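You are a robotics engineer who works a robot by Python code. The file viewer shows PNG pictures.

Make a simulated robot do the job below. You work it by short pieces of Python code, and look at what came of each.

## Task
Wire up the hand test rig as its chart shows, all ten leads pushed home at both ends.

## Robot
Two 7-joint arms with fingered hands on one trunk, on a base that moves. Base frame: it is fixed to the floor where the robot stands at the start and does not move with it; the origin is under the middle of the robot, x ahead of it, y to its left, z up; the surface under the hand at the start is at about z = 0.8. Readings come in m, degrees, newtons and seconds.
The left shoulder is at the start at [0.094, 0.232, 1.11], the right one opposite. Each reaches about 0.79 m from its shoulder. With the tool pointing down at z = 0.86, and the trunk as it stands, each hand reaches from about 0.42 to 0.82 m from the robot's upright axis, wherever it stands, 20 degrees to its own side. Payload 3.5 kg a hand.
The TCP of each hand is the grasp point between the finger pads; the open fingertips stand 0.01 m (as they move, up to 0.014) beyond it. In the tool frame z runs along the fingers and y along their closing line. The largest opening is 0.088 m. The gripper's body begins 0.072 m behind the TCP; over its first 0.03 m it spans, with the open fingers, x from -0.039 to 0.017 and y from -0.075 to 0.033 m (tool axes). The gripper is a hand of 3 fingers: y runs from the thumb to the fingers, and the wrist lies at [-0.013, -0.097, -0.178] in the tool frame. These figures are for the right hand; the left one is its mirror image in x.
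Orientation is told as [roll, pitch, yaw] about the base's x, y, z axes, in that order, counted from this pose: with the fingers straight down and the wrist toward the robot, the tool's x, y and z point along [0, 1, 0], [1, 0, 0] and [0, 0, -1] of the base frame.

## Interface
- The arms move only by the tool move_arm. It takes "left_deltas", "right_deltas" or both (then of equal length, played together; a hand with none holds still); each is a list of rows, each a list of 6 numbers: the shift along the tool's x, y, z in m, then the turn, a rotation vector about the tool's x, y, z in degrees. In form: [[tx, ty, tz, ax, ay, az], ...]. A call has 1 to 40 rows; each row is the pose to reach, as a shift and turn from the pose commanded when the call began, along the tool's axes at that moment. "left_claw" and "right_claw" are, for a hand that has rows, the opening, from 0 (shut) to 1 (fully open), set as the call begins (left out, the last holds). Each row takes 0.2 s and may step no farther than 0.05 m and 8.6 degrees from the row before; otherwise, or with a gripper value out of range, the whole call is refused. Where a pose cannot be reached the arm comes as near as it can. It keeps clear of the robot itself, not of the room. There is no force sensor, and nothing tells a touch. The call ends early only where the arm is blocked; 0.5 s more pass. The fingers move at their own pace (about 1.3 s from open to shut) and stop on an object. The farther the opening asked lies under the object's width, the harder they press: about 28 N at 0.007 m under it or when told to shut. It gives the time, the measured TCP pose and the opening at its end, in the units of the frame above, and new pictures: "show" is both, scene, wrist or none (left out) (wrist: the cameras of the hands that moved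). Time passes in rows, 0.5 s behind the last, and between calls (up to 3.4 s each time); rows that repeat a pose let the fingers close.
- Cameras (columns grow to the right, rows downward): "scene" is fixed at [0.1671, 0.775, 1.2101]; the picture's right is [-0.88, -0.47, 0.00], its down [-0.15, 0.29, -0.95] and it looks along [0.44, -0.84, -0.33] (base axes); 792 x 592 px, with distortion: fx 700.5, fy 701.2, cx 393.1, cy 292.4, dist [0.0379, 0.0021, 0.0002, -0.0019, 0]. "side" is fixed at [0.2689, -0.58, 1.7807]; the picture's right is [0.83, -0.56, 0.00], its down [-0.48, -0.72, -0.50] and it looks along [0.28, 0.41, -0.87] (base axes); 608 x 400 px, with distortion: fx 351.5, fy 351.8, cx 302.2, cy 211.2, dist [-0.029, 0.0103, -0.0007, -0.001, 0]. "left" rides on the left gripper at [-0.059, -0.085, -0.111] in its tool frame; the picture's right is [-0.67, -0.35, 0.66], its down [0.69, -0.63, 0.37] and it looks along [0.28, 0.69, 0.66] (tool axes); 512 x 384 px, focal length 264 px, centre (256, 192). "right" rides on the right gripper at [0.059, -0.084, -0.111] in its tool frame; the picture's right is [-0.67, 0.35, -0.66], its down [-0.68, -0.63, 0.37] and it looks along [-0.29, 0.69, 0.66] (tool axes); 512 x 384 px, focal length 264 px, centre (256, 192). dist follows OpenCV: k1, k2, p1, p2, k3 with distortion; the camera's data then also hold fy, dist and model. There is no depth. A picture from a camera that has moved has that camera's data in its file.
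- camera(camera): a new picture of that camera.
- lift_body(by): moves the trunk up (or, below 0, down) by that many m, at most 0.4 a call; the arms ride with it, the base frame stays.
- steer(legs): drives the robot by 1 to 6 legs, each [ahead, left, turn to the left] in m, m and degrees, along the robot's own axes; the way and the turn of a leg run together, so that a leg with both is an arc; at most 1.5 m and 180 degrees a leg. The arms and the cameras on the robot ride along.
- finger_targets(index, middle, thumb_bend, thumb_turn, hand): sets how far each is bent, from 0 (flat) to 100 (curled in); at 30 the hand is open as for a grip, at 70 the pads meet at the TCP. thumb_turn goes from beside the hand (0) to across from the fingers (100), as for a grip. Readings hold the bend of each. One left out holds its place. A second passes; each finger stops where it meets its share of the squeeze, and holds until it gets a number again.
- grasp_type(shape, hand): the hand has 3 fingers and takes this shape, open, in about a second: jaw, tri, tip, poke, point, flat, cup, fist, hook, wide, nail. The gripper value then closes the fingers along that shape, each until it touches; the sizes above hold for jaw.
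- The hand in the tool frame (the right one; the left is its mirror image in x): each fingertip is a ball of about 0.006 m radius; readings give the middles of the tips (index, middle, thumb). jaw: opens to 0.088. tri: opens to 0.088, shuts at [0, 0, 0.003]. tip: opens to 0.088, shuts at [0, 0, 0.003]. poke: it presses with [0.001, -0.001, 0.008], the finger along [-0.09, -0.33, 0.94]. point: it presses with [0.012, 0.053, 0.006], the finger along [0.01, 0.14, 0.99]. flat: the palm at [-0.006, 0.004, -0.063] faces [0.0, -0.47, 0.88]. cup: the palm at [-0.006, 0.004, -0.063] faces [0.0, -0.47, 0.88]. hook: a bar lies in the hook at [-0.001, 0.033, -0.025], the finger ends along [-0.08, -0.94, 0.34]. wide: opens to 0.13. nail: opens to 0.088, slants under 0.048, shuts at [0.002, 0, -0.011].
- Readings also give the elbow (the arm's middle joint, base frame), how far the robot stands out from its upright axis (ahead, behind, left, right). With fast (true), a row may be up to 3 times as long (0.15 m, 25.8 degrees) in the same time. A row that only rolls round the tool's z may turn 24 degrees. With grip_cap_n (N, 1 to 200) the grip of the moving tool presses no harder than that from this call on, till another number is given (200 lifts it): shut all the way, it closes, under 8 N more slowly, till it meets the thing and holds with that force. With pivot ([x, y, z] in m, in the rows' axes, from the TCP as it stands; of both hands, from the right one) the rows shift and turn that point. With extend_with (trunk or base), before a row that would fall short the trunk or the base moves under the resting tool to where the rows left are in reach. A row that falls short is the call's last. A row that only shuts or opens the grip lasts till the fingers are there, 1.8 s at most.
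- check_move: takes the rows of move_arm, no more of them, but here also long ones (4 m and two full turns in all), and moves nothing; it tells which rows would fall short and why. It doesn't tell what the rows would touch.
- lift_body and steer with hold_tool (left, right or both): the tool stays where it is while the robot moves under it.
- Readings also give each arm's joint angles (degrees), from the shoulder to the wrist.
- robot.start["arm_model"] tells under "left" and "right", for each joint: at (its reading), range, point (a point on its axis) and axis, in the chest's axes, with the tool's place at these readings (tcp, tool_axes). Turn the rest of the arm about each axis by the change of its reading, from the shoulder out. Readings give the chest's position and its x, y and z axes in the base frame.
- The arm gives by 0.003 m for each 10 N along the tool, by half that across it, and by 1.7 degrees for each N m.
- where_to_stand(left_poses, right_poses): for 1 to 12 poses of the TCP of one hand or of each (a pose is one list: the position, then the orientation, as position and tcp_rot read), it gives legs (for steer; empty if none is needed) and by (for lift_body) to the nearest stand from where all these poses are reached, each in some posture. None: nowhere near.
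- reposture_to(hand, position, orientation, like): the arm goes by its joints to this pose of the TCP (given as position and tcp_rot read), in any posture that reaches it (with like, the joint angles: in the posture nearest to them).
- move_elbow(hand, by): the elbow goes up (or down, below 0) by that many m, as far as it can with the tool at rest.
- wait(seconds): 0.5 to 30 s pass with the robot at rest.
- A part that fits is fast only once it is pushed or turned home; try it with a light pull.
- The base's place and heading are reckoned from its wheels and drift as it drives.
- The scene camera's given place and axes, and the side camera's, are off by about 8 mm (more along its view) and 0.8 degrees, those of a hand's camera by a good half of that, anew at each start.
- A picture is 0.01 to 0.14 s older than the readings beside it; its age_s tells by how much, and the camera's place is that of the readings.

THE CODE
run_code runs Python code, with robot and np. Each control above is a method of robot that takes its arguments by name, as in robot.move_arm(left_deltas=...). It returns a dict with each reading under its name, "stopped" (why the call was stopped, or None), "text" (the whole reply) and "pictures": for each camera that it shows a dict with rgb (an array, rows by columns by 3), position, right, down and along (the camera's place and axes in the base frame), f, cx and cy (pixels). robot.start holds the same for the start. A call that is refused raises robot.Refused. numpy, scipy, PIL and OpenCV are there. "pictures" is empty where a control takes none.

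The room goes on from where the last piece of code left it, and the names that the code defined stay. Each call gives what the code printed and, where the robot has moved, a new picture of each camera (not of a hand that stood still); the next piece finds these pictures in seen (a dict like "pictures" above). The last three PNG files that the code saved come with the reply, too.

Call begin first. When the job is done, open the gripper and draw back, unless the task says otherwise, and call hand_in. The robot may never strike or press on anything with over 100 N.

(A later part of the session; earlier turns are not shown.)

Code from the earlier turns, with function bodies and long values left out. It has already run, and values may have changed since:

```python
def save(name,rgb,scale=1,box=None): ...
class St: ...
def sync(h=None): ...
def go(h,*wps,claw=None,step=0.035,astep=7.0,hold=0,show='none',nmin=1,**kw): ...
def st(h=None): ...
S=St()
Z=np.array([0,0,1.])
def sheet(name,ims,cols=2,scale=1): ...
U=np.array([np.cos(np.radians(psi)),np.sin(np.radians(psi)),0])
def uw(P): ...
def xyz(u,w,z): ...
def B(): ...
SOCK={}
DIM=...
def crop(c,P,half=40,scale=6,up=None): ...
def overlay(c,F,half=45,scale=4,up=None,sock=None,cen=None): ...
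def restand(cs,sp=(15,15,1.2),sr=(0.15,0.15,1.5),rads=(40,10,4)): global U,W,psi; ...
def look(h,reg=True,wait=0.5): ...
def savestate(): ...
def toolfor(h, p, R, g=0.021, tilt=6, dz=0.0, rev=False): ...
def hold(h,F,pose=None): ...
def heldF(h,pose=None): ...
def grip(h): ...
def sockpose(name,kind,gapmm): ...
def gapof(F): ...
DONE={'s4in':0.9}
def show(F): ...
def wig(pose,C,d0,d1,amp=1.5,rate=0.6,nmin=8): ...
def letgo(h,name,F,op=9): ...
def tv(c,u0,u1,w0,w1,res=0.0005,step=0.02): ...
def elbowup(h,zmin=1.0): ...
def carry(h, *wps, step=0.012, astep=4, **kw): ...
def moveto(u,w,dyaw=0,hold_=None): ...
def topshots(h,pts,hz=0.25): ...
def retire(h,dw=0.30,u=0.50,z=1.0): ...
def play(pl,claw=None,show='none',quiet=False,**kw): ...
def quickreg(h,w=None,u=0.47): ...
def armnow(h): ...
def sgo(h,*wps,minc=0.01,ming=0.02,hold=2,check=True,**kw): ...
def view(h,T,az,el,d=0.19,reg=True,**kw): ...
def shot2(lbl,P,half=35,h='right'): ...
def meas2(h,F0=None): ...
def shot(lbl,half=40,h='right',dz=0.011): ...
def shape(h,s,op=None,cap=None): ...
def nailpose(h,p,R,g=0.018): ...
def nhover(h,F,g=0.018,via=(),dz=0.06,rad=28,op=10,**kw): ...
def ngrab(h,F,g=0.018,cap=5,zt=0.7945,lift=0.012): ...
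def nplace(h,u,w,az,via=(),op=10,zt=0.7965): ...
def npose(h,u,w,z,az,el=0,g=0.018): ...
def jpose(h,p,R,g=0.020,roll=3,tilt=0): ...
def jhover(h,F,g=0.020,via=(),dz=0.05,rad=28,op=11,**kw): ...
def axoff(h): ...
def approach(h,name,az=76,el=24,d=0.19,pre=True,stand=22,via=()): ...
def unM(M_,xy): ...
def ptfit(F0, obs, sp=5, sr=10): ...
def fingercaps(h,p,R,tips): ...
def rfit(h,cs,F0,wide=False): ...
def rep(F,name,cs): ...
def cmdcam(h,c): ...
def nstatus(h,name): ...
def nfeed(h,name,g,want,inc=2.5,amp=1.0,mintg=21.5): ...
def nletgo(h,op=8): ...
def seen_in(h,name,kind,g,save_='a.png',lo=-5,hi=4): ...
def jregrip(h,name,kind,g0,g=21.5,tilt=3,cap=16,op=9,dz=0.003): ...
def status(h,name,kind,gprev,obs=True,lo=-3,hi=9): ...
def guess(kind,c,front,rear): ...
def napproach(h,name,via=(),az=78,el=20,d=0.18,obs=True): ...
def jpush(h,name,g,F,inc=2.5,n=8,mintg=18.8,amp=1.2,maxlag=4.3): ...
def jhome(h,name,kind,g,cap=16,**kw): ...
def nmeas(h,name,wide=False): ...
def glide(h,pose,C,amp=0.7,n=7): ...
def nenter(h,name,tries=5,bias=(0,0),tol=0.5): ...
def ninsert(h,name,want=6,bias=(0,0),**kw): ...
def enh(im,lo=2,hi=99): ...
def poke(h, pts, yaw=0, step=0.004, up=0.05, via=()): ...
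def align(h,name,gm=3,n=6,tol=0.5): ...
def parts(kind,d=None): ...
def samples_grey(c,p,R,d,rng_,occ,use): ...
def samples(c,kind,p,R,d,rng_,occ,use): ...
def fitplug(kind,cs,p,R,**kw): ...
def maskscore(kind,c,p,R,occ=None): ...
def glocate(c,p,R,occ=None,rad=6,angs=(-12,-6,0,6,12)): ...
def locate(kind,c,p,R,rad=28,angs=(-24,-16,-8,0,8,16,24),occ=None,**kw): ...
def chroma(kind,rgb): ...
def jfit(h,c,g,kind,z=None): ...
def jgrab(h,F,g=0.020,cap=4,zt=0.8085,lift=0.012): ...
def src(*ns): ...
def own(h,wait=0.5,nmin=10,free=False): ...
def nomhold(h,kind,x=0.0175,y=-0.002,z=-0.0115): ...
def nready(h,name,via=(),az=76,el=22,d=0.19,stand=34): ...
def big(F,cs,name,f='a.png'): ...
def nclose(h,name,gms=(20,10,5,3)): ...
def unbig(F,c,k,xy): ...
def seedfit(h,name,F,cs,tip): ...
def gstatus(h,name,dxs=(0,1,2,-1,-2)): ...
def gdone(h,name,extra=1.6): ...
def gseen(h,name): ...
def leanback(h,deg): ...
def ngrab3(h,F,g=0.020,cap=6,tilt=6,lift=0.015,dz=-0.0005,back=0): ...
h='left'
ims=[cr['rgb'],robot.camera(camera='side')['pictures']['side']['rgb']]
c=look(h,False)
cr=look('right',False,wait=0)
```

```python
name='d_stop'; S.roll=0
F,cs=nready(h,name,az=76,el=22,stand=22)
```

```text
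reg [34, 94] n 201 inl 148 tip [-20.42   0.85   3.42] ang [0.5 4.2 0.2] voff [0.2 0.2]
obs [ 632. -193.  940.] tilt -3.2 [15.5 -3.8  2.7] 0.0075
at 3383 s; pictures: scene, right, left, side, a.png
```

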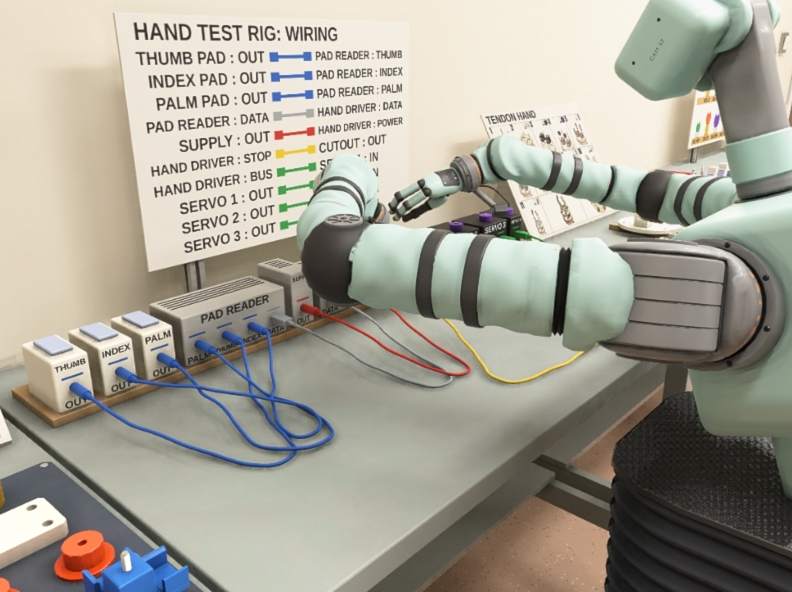

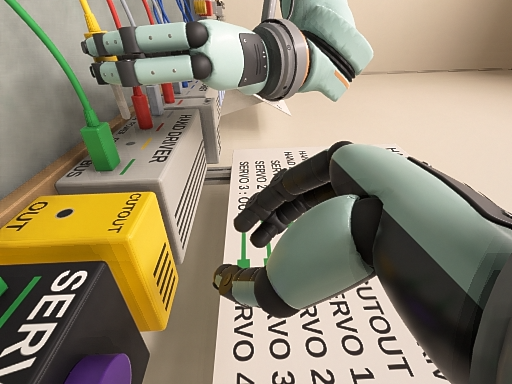

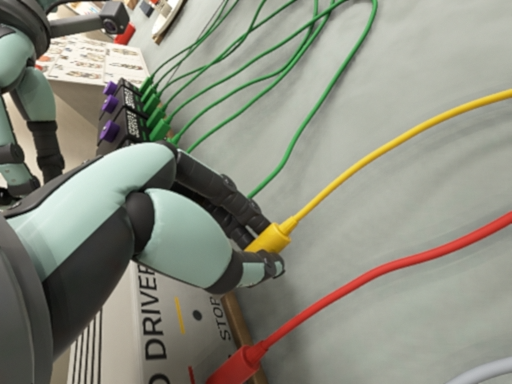

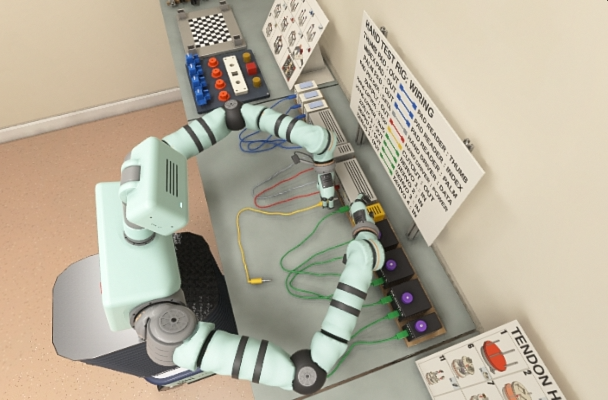

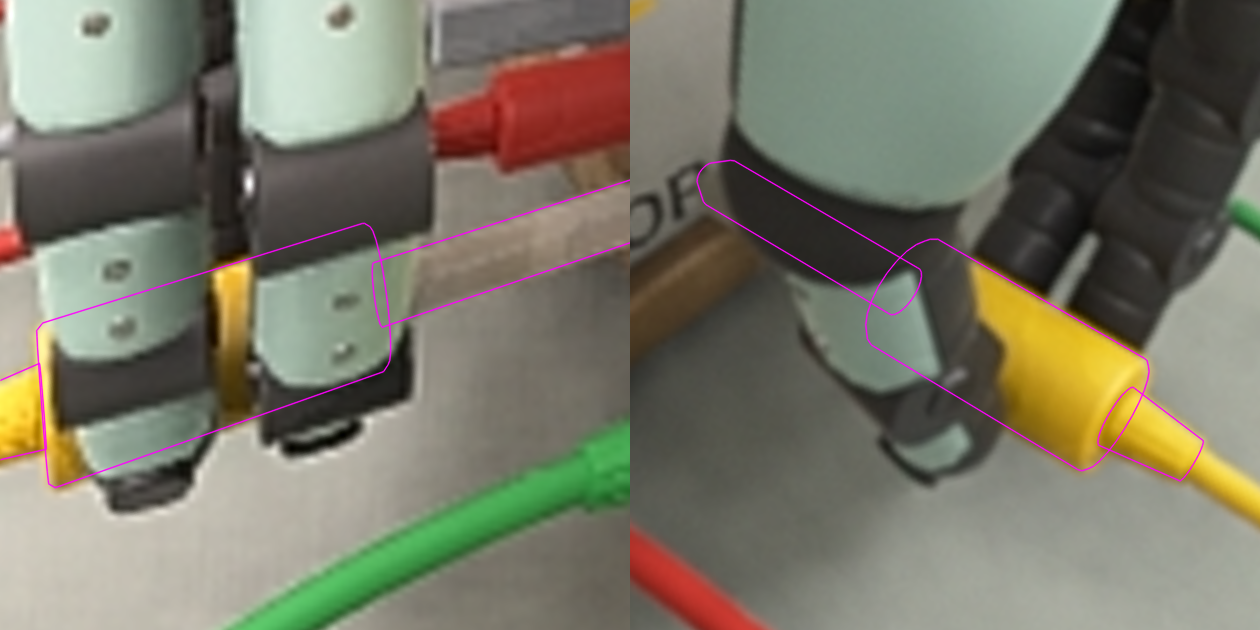

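```python
def big(F,cs,name,f='a.png'):
    cen=F['p']+F['R'][:,0]*(0.004 if F['kind']=='yellow' else -0.006); k=1.4 if F['kind']=='yellow' else 1
    sheet(f,[overlay(cs[1],F,45*k,7/k,Z,SOCK[name],cen),overlay(cs[0],F,63*k,5/k,Z,None,cen)],2)
F,cs=nclose(h,name,(14,7,4,3)); save('b.png',enh(crop(cs[1],xyz(*SOCK[name])-U*0.006,24,15,Z)[0]))
```

```text
reg [30, 88] n 197 inl 145 tip [-14.16   0.48   0.34] ang [0.2 0.4 0.2] voff [0.2 0.2]
 reg [24, 81] n 188 inl 133 tip [-6.67  0.81  0.11] ang [ 0.3 -0.1  0. ] voff [0.2 0.2]
 reg [23, 80] n 191 inl 133 tip [-4.26 -0.09 -0.36] ang [-0.1 -0.1  0.3] voff [0.2 0.2]
 reg [26, 82] n 190 inl 134 tip [-2.84 -0.67  0.01] ang [-0.3 -0.1  0.3] voff [0.1 0.1]
tilt -3.2 [15.6 -3.7  2.9] 0.0075
at 3388 s; pictures: scene, left, side, a.png, b.png
```

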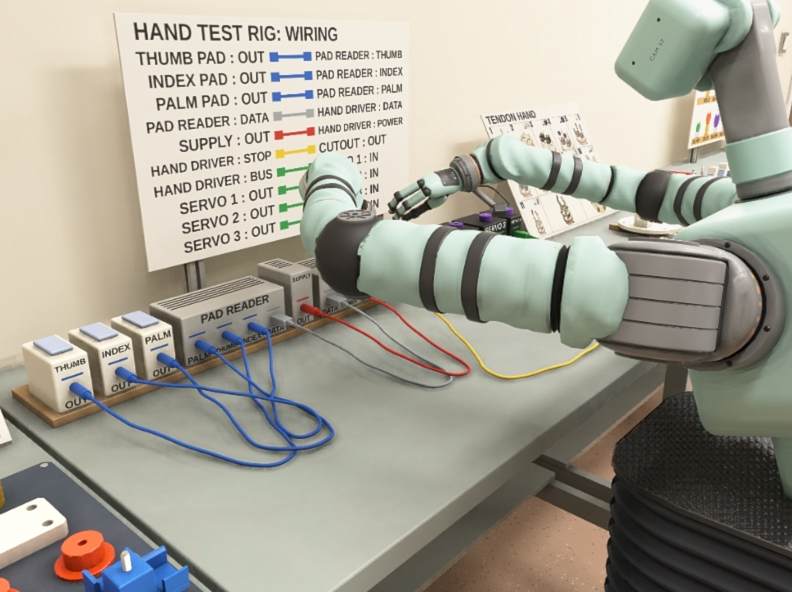

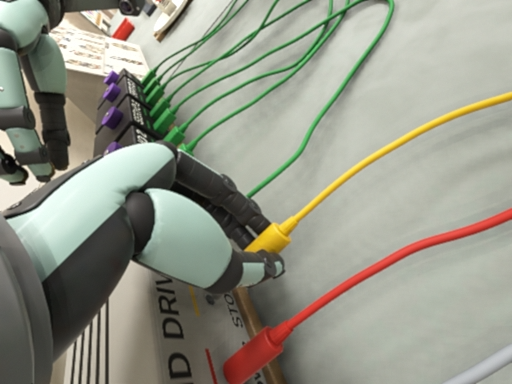

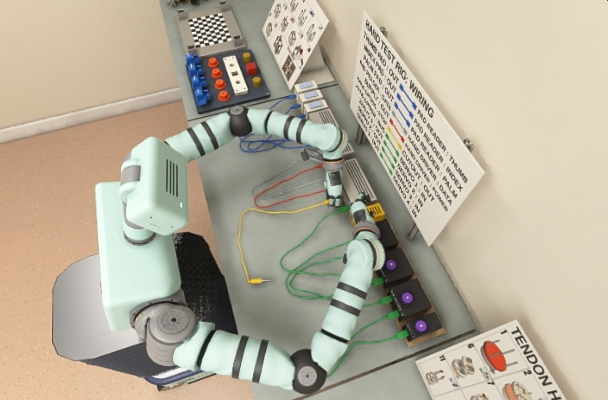

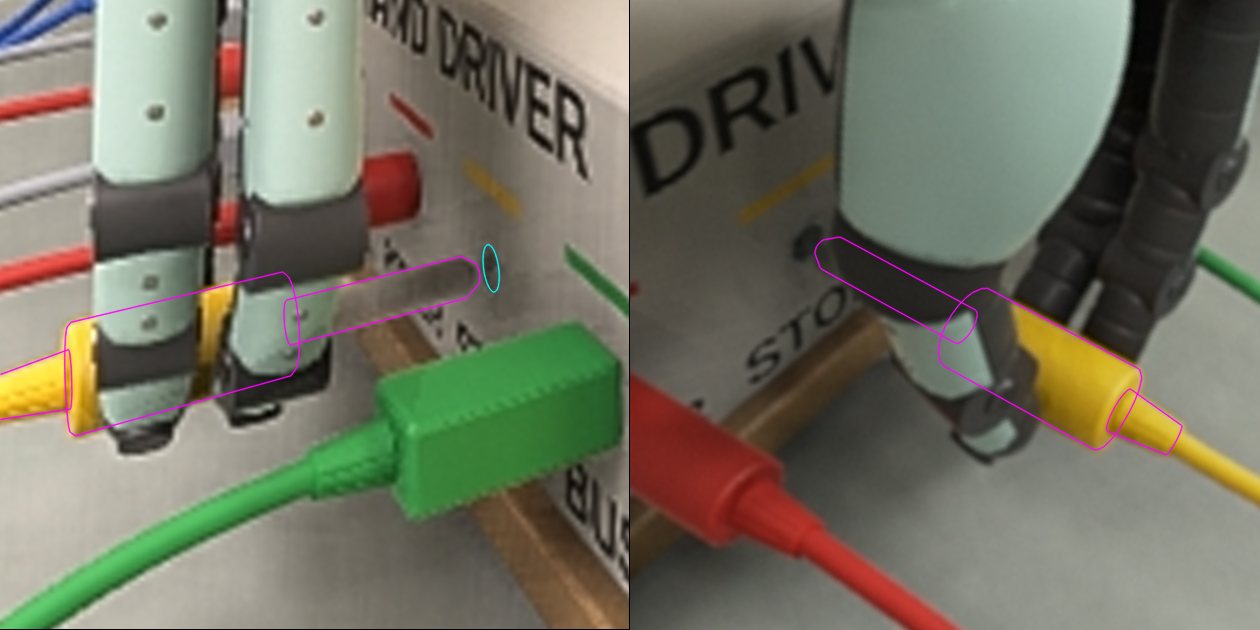

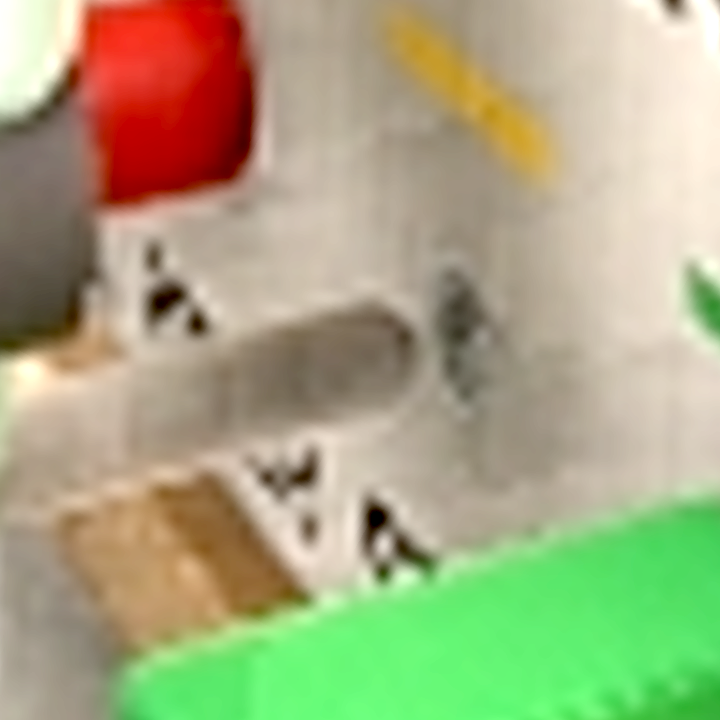

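```python
r=nenter(h,name,bias=(0,0.1),tries=4)
if r is not None:
    g,F,cs=nfeed(h,name,r[0],7,inc=3.0,amp=0.8,mintg=22); print(g)
else: F,cs=nmeas(h,name)
big(F,cs,name); print(grip(h))
```

```text
reg [23, 78] n 188 inl 128 tip [-1.33 -0.19  0.61] ang [0.3 0.4 0. ] voff [0.2 0.2]
 reg [26, 82] n 185 inl 129 tip [-2.05  0.27 -0.18] ang [-0.  -0.1  0.2] voff [0.2 0.2]
 tcp gap 44.4 e [-0.7 -0.3  0.5] | plug gap 28.9 tip [ 1.11 -0.08  0.51] ang [-0.1  0.1  0.2] inl 128 inhand [15.5 -3.8  2.6] w 0.0075
 tcp gap 41.4 e [ 0.   0.5 -0.4] | plug gap 25.8 tip [ 4.21 -0.5   0.57] ang [-1.3  0.8  0.2] inl 118 inhand [15.6 -3.4  2.5] w 0.0075
 tcp gap 38.5 e [-0.1  0.1  0. ] | plug gap 22.9 tip [ 7.11 -0.21  1.04] ang [-1.1  1.1  0.1] inl 117 inhand [15.6 -3.6  2.2] w 0.0074
 tcp gap 35.5 e [-0.1 -0.8  0.5] | plug gap 20.1 tip [ 9.88 -0.43  1.32] ang [-0.3  0.9  0.2] inl 118 inhand [15.4 -3.8  2.4] w 0.0074
 tcp gap 32.9 e [-0.3  0.7 -0.1] | plug gap 17.9 tip [12.05 -0.29  1.23] ang [-0.8  0.7  0.3] inl 118 inhand [14.9 -3.5  2.3] w 0.0084
 tcp gap 29.7 e [ 0.1  0.  -0. ] | plug gap 14.5 tip [15.46 -0.61  0.99] ang [-1.   0.6  0.3] inl 113 inhand [15.2 -3.2  2.5] w 0.0085
 tcp gap 27.2 e [-0.5 -0.2 -0.1] | plug gap 12.4 tip [17.64 -1.14  0.26] ang [-1.2 -0.1  0.2] inl 115 inhand [14.9 -3.   2.8] w 0.0086
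 tcp gap 24.4 e [-0.2 -0.3 -0.5] | plug gap 11.2 tip [18.81 -0.79  0.76] ang [-0.5  0.9  0.2] inl 126 inhand [13.2 -3.2  2.4] w 0.0096
 tcp gap 22.3 e [-0.3 -0.2  0.6] | plug gap 10.5 tip [19.46 -0.55  0.78] ang [-0.2 -0.1  0.1] inl 136 inhand [11.7 -3.4  2.5] w 0.0096
stall
10.5
(0.0096, [[-5.0, 8.1, 2.8], [8.2, 9.3, 3.2], [-0.8, -14.2, 3.5]], [67.0, 68.0, 63.0, 100.0])
at 3410 s; pictures: scene, left, side, a.png
```

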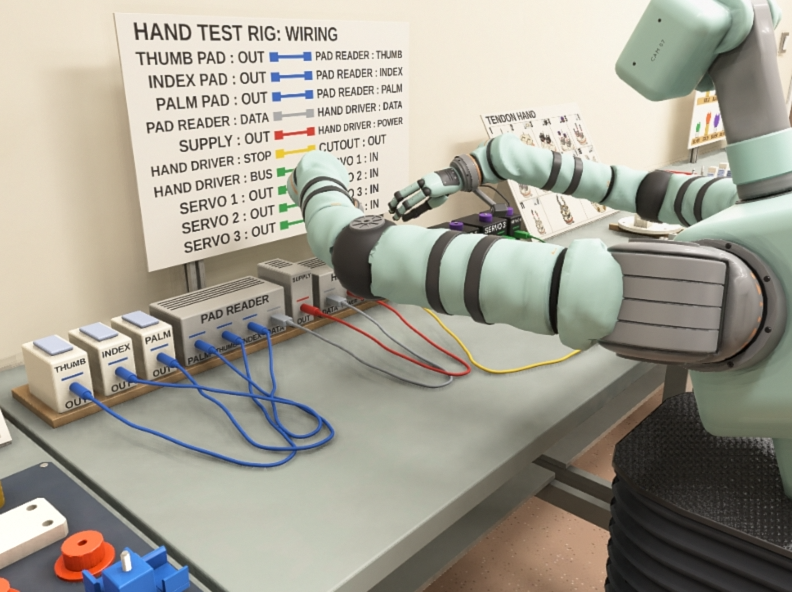

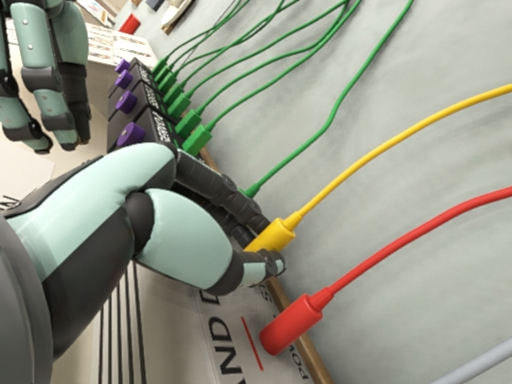

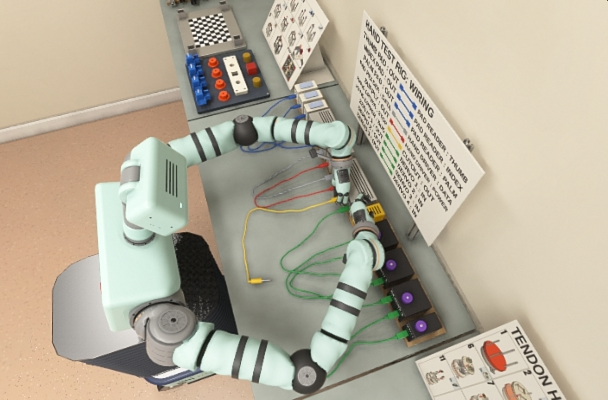

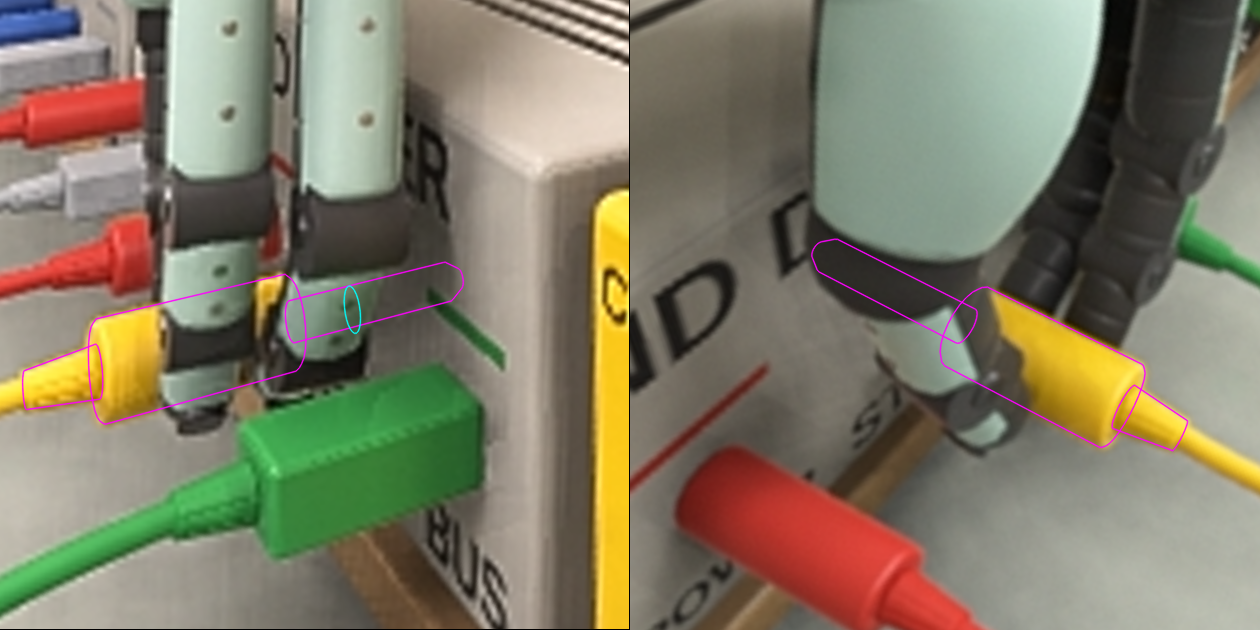

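```python
go(h,(None,None),claw=(14.6+9)/88,hold=5); tp,tR=S.cmd[h]; go(h,(tp-U*0.002,None),(tp+Z*0.03-U*0.008,None),(tp+Z*0.06-U*0.04,None),step=0.01,hold=1)
F,cs=seen_in(h,name,'yellow',round(g),save_='b.png'); g=gapof(F)
if F['inl']>=50 and g<=15:
    g,F,cs=jregrip(h,name,'yellow',g,g=22.5,cap=28,dz=0.0008); print(grip(h))
    g,F,cs=jpush(h,name,g,F,inc=2.4,n=10,mintg=19.3,maxlag=5,amp=0.9); print(grip(h)); big(F,cs,name)
```

```text
SEEN d_stop front [704.4  18.9 840.2] ang [ 0.3 -0.1  0. ] n 209 med 0.09 q  gap 10.5 tip [19.54  0.06  0.27] [81, 24]
 regrip e (array([ 0.5, -0.1,  0.9]), array([ 0.04, -0.  , -0.08]))
 tcp gap 35.7 lag [-2.7 -0.  -1.8] | plug gap 10.7 off [-0.3  0.9] ang [ 1.7 -0.7  0. ] n 77 w 0.0092 reg [31, 66]
(0.0092, [[-6.0, 9.0, 2.6], [10.5, 12.1, 3.4], [2.2, -9.3, 2.1]], [68.0, 65.0, 66.0, 100.0])
 tcp gap 31.9 lag [-1.3  0.3 -2.1] | plug gap 10.4 off [-0.5  0.7] ang [ 0.4 -1.2  0. ] n 83 w 0.008 reg [30, 60]
 tcp gap 30.2 lag [-2.  -0.1 -3.2] | plug gap 10.3 off [-0.7  0.6] ang [-0.2 -1.6 -0. ] n 94 w 0.0087 reg [33, 57]
 tcp gap 27.5 lag [-1.7  0.3 -3.5] | plug gap 10.2 off [-0.5  0.8] ang [-0.2 -1.4 -0. ] n 119 w 0.0086 reg [30, 55]
 tcp gap 26.0 lag [-2.6  0.1 -3.9] | plug gap 10.0 off [-0.5  0.8] ang [-0.1 -1.3 -0. ] n 127 w 0.0085 reg [36, 53]
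 tcp gap 22.7 lag [-1.7  0.  -3.7] | plug gap 10.0 off [-0.4  0.9] ang [ 0.1 -1.1  0. ] n 148 w 0.0082 reg [25, 54]
 tcp gap 20.6 lag [-2.  0. -4.] | plug gap 9.9 off [-0.4  0.9] ang [-0.1 -1.1 -0. ] n 159 w 0.0085 reg [37, 50]
 tcp gap 19.5 lag [-1.8  0.5 -3.9] | plug gap 10.0 off [-0.3  0.9] ang [-0.2 -1.1 -0. ] n 170 w 0.0085 reg [29, 53]
 tcp gap 18.3 lag [-1.2  0.5 -3.9] | plug gap 9.9 off [-0.3  0.9] ang [-0.1 -1.  -0. ] n 177 w 0.0084 reg [35, 53]
(0.0084, [[-5.9, 9.2, 2.0], [10.3, 10.2, 3.2], [2.4, -9.2, 2.9]], [68.0, 66.0, 67.0, 100.0])
at 3444 s; pictures: scene, left, side, b.png, a.png
```

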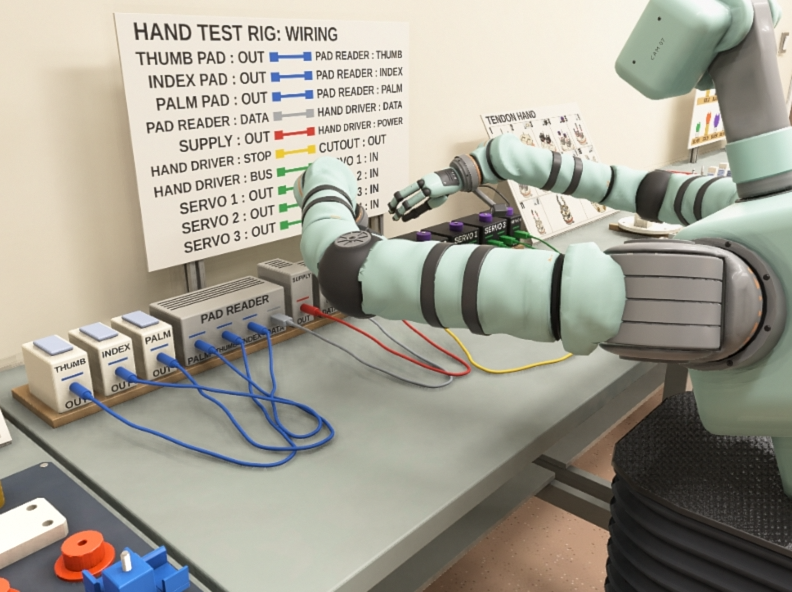

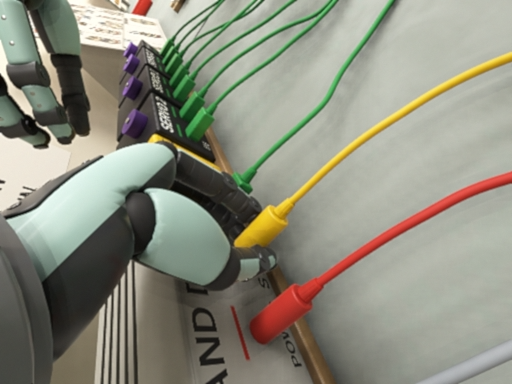

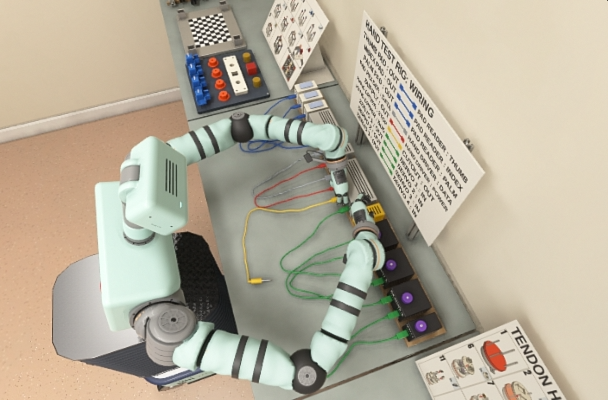

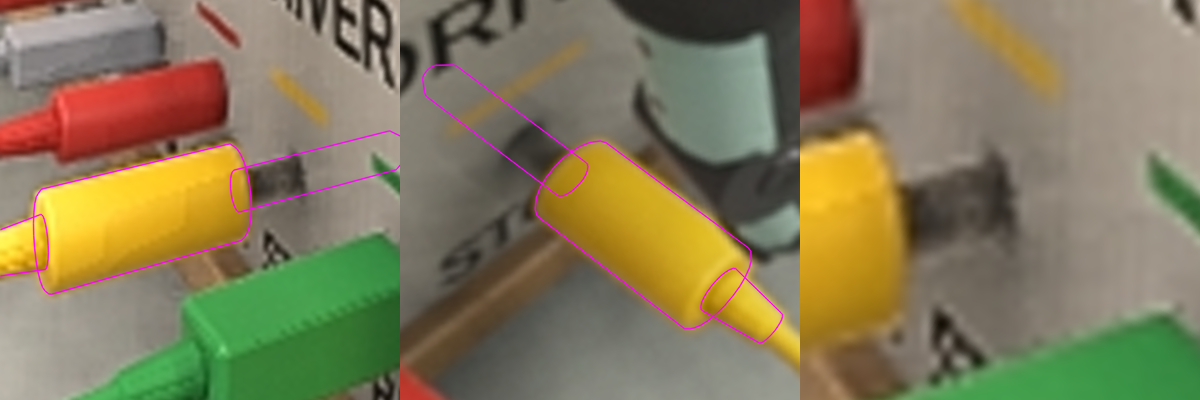

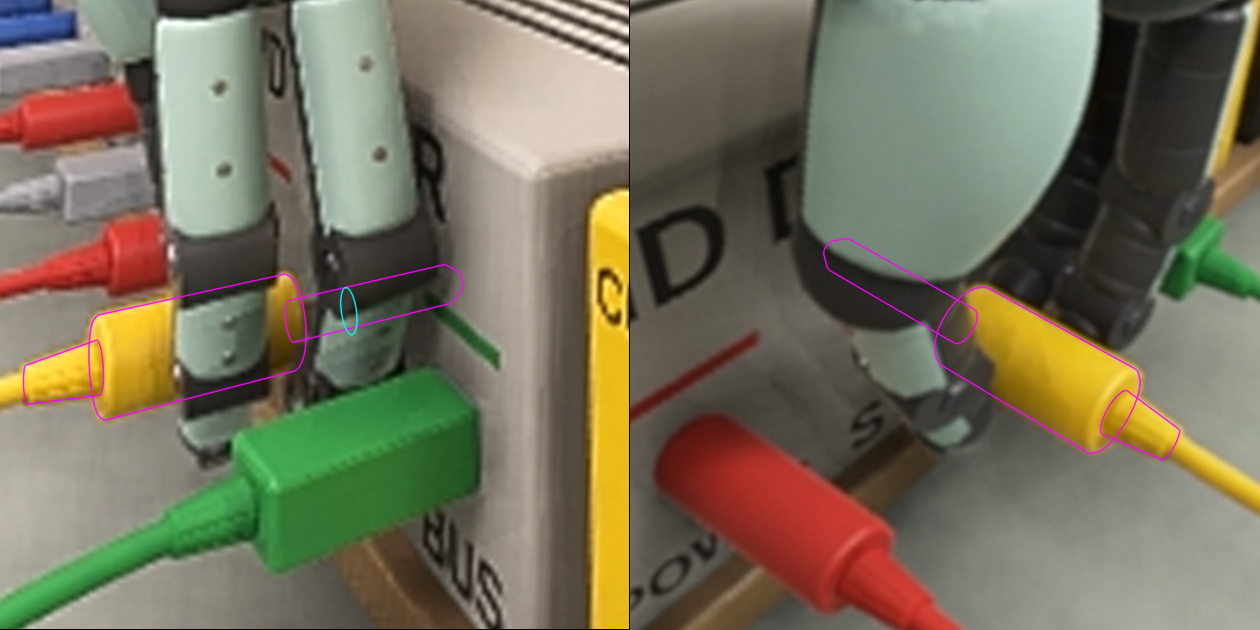

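```python
code='''
def openup(h,W_):
    go(h,(S.cmd[h][0]-U*0.001,None)); go(h,(None,None),claw=(W_+9)/88,hold=5); tp,tR=S.cmd[h]; go(h,(tp-U*0.002,None),(tp+Z*0.03-U*0.008,None),(tp+Z*0.06-U*0.04,None),step=0.01,hold=1)
def jregrip(h,name,kind,g0,g=21.5,tilt=3,cap=16,op=9,dz=0.003,claw=None):
    p,R=sockpose(name,kind,g0); tp,tR=toolfor(h,p,R,g/1000,tilt,dz=dz)
    if S.r[h+'_shape']!='jaw': shape(h,'jaw',DIM[kind][1]+op,cap); go(h,(None,None),hold=2)
    sgo(h,(tp+Z*0.05-U*0.03,tR),(tp+Z*0.025-U*0.003,tR),claw=(DIM[kind][1]+op)/88,minc=0.0,step=0.02,ming=0.01,hold=1)
    c=own(h,free=True); go(h,(tp,tR),step=0.005,hold=1); c=own(h); print(' regrip e',c['e']); go(h,(tp,tR),step=0.003,astep=1.5,hold=1); c=own(h); print(' regrip e',c['e'],((S.cmd[h][0]-tp)@B()*1000).round(1))
    go(h,(None,None),claw=max(0,DIM[kind][1]-8.5)/88 if claw is None else claw,hold=5,grip_cap_n=cap); hold(h,dict(kind=kind,p=p,R=R))
    return status(h,name,kind,g0)
'''
open('lib62.py','w').write(code); exec(code)
openup(h,14.6)
g,F,cs=jregrip(h,name,'yellow',10,g=22,cap=28,dz=0.0028,claw=0); print(grip(h)); big(F,cs,name)
```

```text
regrip e (array([1.2, 0.3, 1. ]), array([-0.07, -0.04,  0.12]))
 regrip e (array([-0.5, -0.4, -0. ]), array([-0.11,  0.08,  0.15])) [-0.5 -0.4 -0. ]
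 tcp gap 32.6 lag [-0.1  0.1 -0.4] | plug gap 9.9 off [-0.6  0.6] ang [ 0.1 -1.1  0. ] n 87 w 0.0082 reg [34, 60]
(0.0082, [[-4.9, 9.4, 2.6], [8.7, 10.6, 3.3], [-0.2, -10.2, 2.0]], [67.0, 66.0, 66.0, 100.0])
at 3456 s; pictures: scene, left, side, a.png
```

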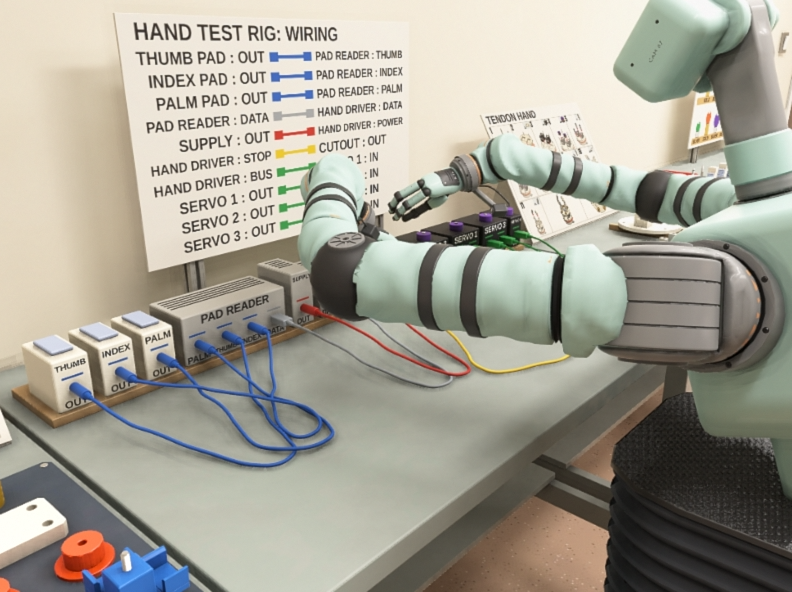

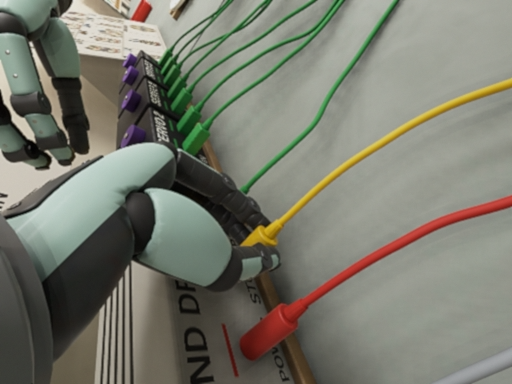

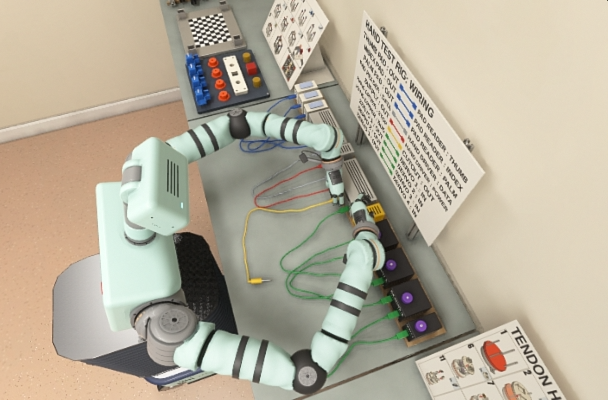

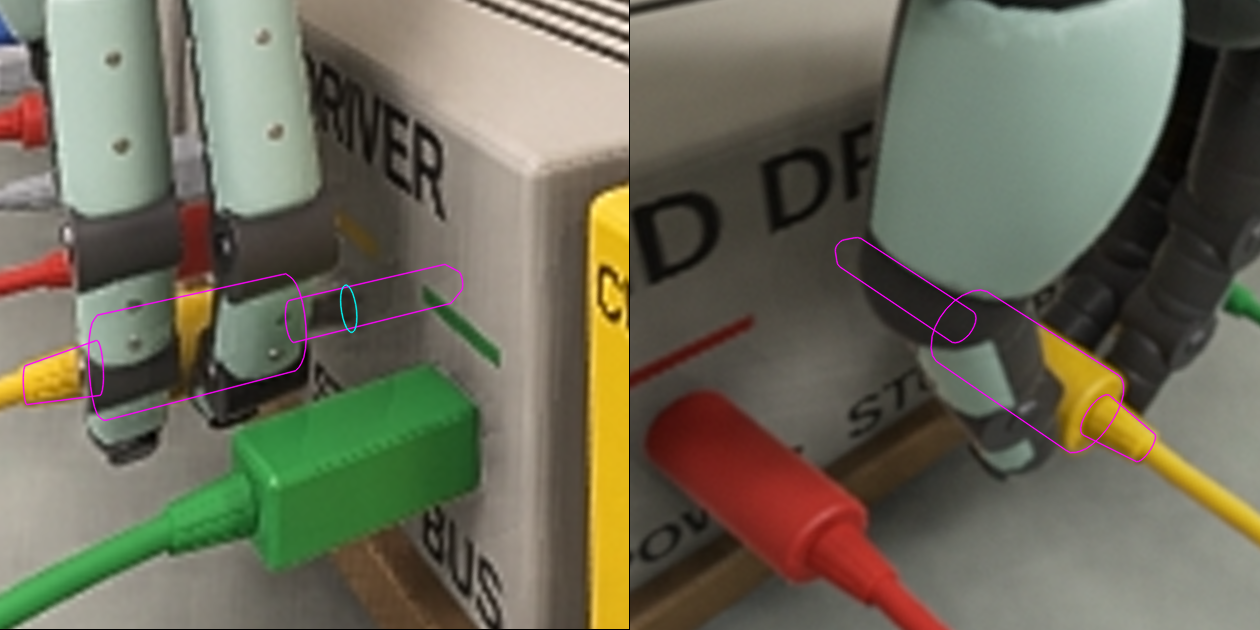

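```python
C=xyz(*SOCK[name]); base=S.cmd[h]; d=0
for k in range(9):
    step=min(2.2,F['tg']-19.0)
    if step<0.5: break
    g0=g; play({h:wig(base,C,d,d+step,0.9)}); d+=step; g,F,cs=status(h,name,'yellow',g,hi=6)
    if (g<=1.2 and g0<=1.2) or F['lag'][0]<-6 or F['tg']-g<16.5: break
print(grip(h)); big(F,cs,name)
```

```text
tcp gap 31.3 lag [-1.  -0.3 -0.6] | plug gap 9.9 off [-0.5  0.7] ang [ 0.7 -0.6  0. ] n 88 w 0.0078 reg [33, 59]
 tcp gap 29.7 lag [-1.5 -0.1 -1.2] | plug gap 8.3 off [-0.5  0.7] ang [ 0.6 -0.   0. ] n 80 w 0.0081 reg [20, 54]
 tcp gap 27.0 lag [-1.   0.  -0.7] | plug gap 5.5 off [-0.5  0.6] ang [ 0.3 -1.   0. ] n 76 w 0.0081 reg [25, 52]
 tcp gap 24.8 lag [-1.   0.2 -1.3] | plug gap 3.1 off [-0.5  0.5] ang [-0.1 -0.3 -0. ] n 83 w 0.0081 reg [30, 55]
 tcp gap 22.0 lag [-0.5  0.  -1.7] | plug gap 1.3 off [-0.3  0.3] ang [-0.6 -0.2 -0. ] n 85 w 0.0083 reg [34, 56]
 tcp gap 20.8 lag [-1.5 -0.4 -1. ] | plug gap -0.1 off [-0.5  0.5] ang [-0.1 -0.9 -0. ] n 85 w 0.008 reg [40, 49]
 tcp gap 19.9 lag [-2.4 -0.7 -1.2] | plug gap -0.2 off [-0.5  0.4] ang [ 0.  -0.5  0. ] n 83 w 0.0077 reg [36, 50]
(0.0077, [[-5.7, 8.8, 3.7], [8.7, 10.4, 2.1], [-1.6, -10.9, 1.5]], [68.0, 67.0, 65.0, 100.0])
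at 3472 s; pictures: scene, left, side, a.png
```

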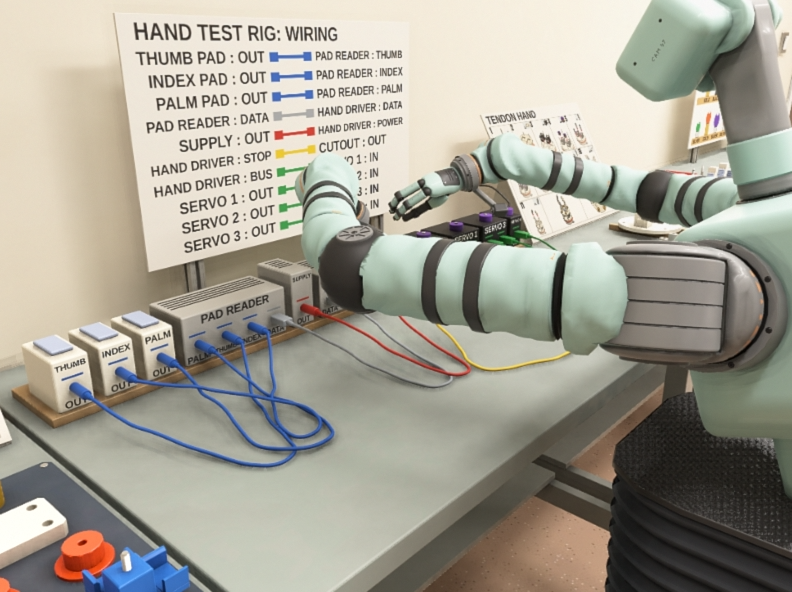

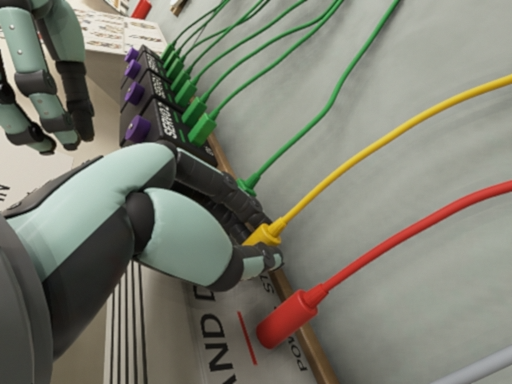

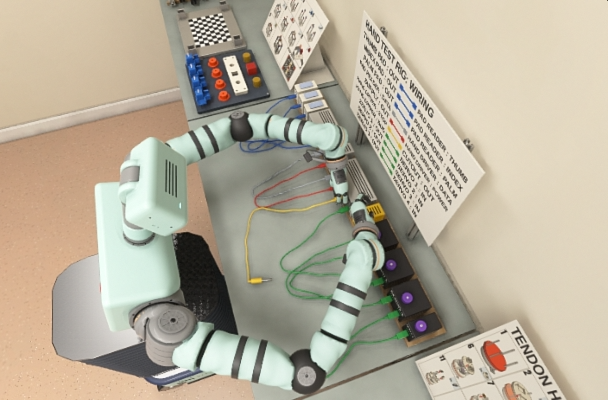

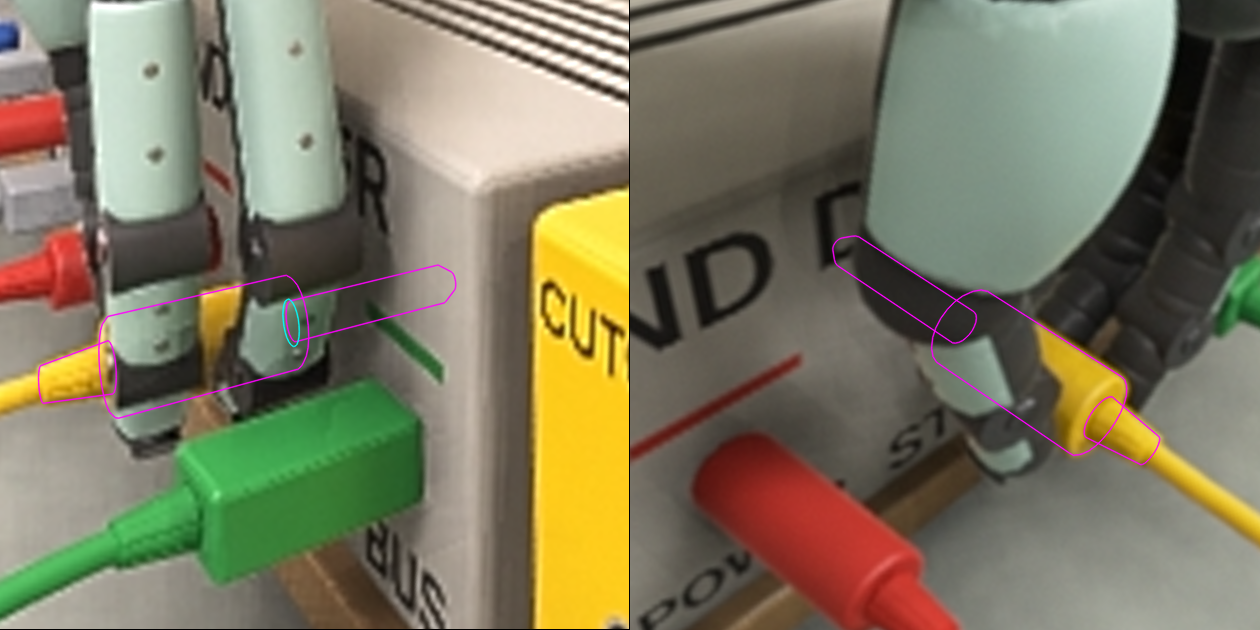

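```python
letgo(h,name,F); F,cs=seen_in(h,name,'yellow',1,lo=-4,hi=2); DONE[name]=gapof(F); savestate()
retire('right',0.27); retire('left',0.27); elbowup('right',1.06); elbowup('left',1.06)
moveto(-0.12,-0.15); quickreg('left'); retire('left',0.27)
cs=topshots('right',[(0.40,-0.17)]); c=cs[0]; print(c['reg'])
save('b.png',tv(c,0.28,0.56,-0.3,0.02,0.0004,0.02)); save('c.png',c['rgb'],2)
```

```text
SEEN d_stop front [715.2  19.  840.3] ang [ 0.4 -0.7  0. ] n 144 med 0.05 q  gap -0.3 tip [30.28  0.2   0.11] [77, 21]
base [-0.118 -0.146  0.11 ]
restand {'n': 140, 'med': 0.09, 'dx': array([ 1.19,  2.1 ,  0.02, -0.03, -0.03,  0.25]), 'sd': array([0.3 , 0.24, 0.49, 0.02, 0.1 , 0.03])}
{'n': 28, 'med': 0.06, 'dx': array([-0.41,  0.63, -0.68,  0.  ,  0.08,  0.06]), 'sd': array([0.86, 0.78, 0.79, 0.11, 0.11, 0.11])}
at 3495 s; pictures: scene, right, left, side, a.png, b.png, c.png
```

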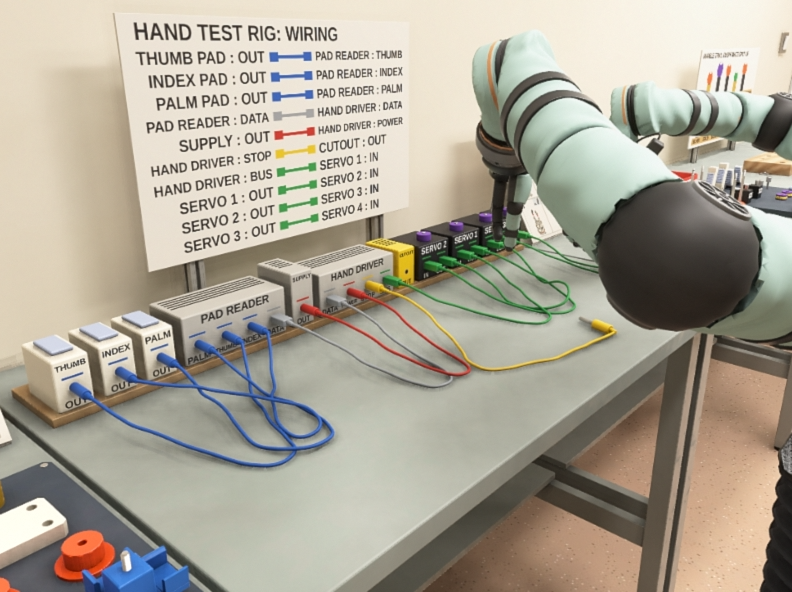

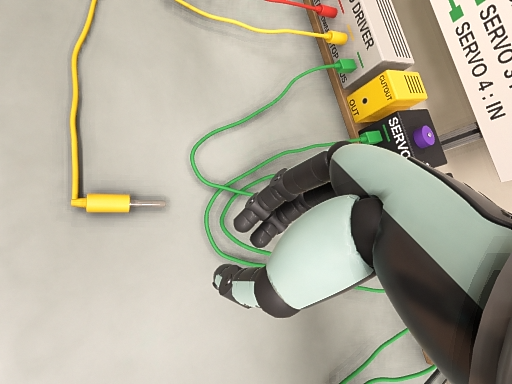

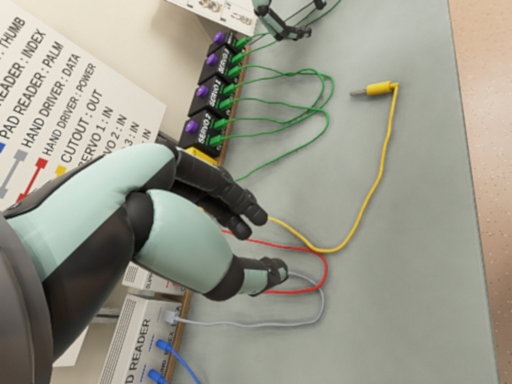

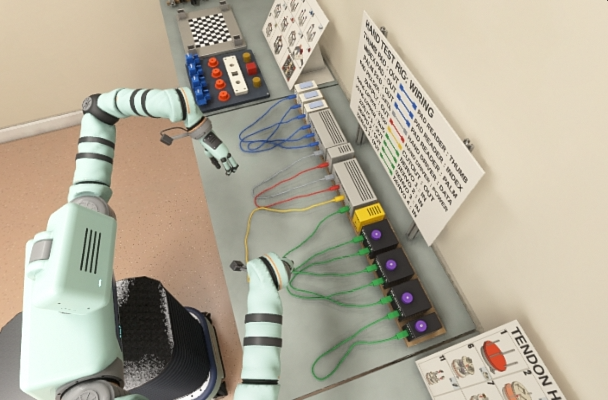

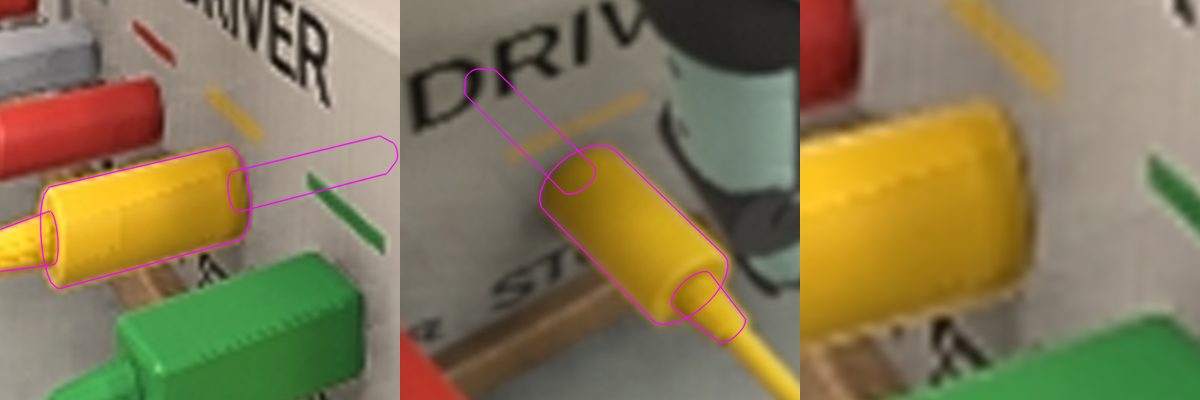

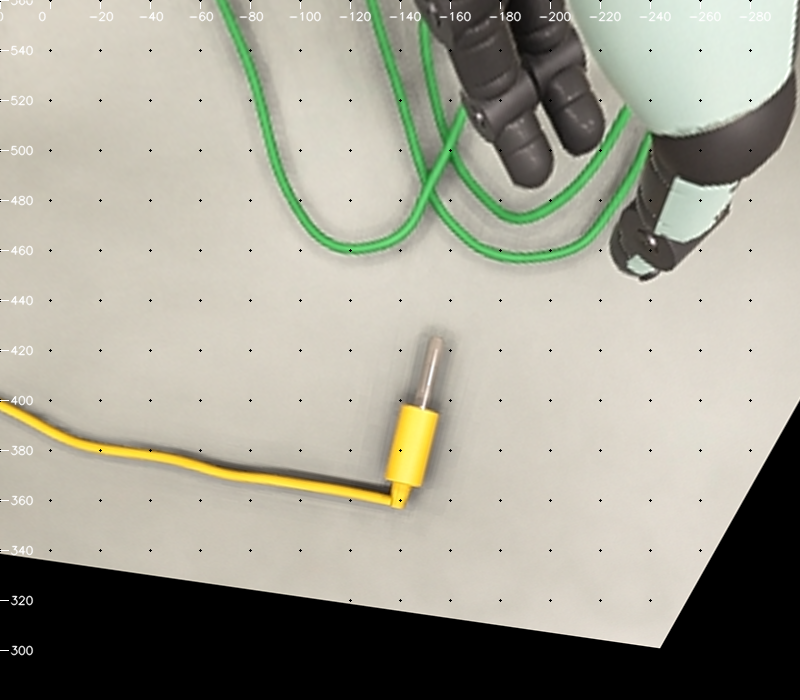

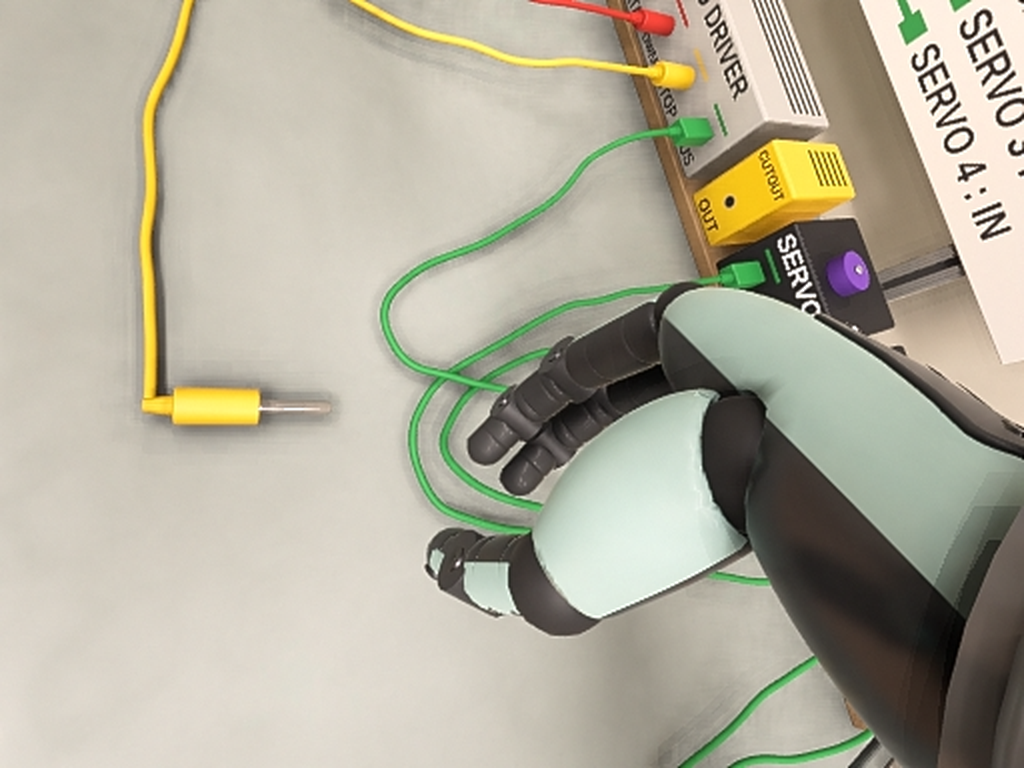

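```python
h='left'
Y2=guess('yellow',c,(130,203),(87,203)); Y2=locate('yellow',c,Y2['p'],Y2['R'],8); print(show(Y2))
retire('right',0.30)
c,Y2=jhover(h,Y2,g=0.017,rad=10); ims=[overlay(c,Y2,60,4)]
if Y2['n']>60:
    c,Fb=jgrab(h,Y2,g=0.017,cap=6); ims.append(overlay(c,Fb,60,4))
sheet('a.png',ims,2); st(h)
```

```text
front [ 396.3 -148.4  807.3] ang [-13.8  -0.   -0. ] n 163 med 0.09 q 0.48
elbow left 0.9853 -> 1.0061 None
jhover front [ 395.8 -146.7  807.2] ang [-13.7  -0.1  -0. ] n 115 med 0.10 q 0.8 reg 0
jheld front [ 396.4 -148.6  819.6] ang [-16.9  -0.9  -3.2] n 78 med 0.14 q  [16.8  0.1  3.3] (0.0099, [[-4.8, 10.3, 3.8], [9.1, 11.0, 3.4], [0.1, -13.4, 2.4]], [66.0, 65.0, 65.0, 100.0])
left [0.3246, -0.2442, 0.8225] [-0.2, -3.2, -120.3] w 0.0099 q [95.9, 51.2, -65.7, 101.9, 131.2, -70.7, -19.5] elb [0.3411, 0.1283, 0.9867]
at 3508 s; pictures: scene, right, left, side, a.png
```

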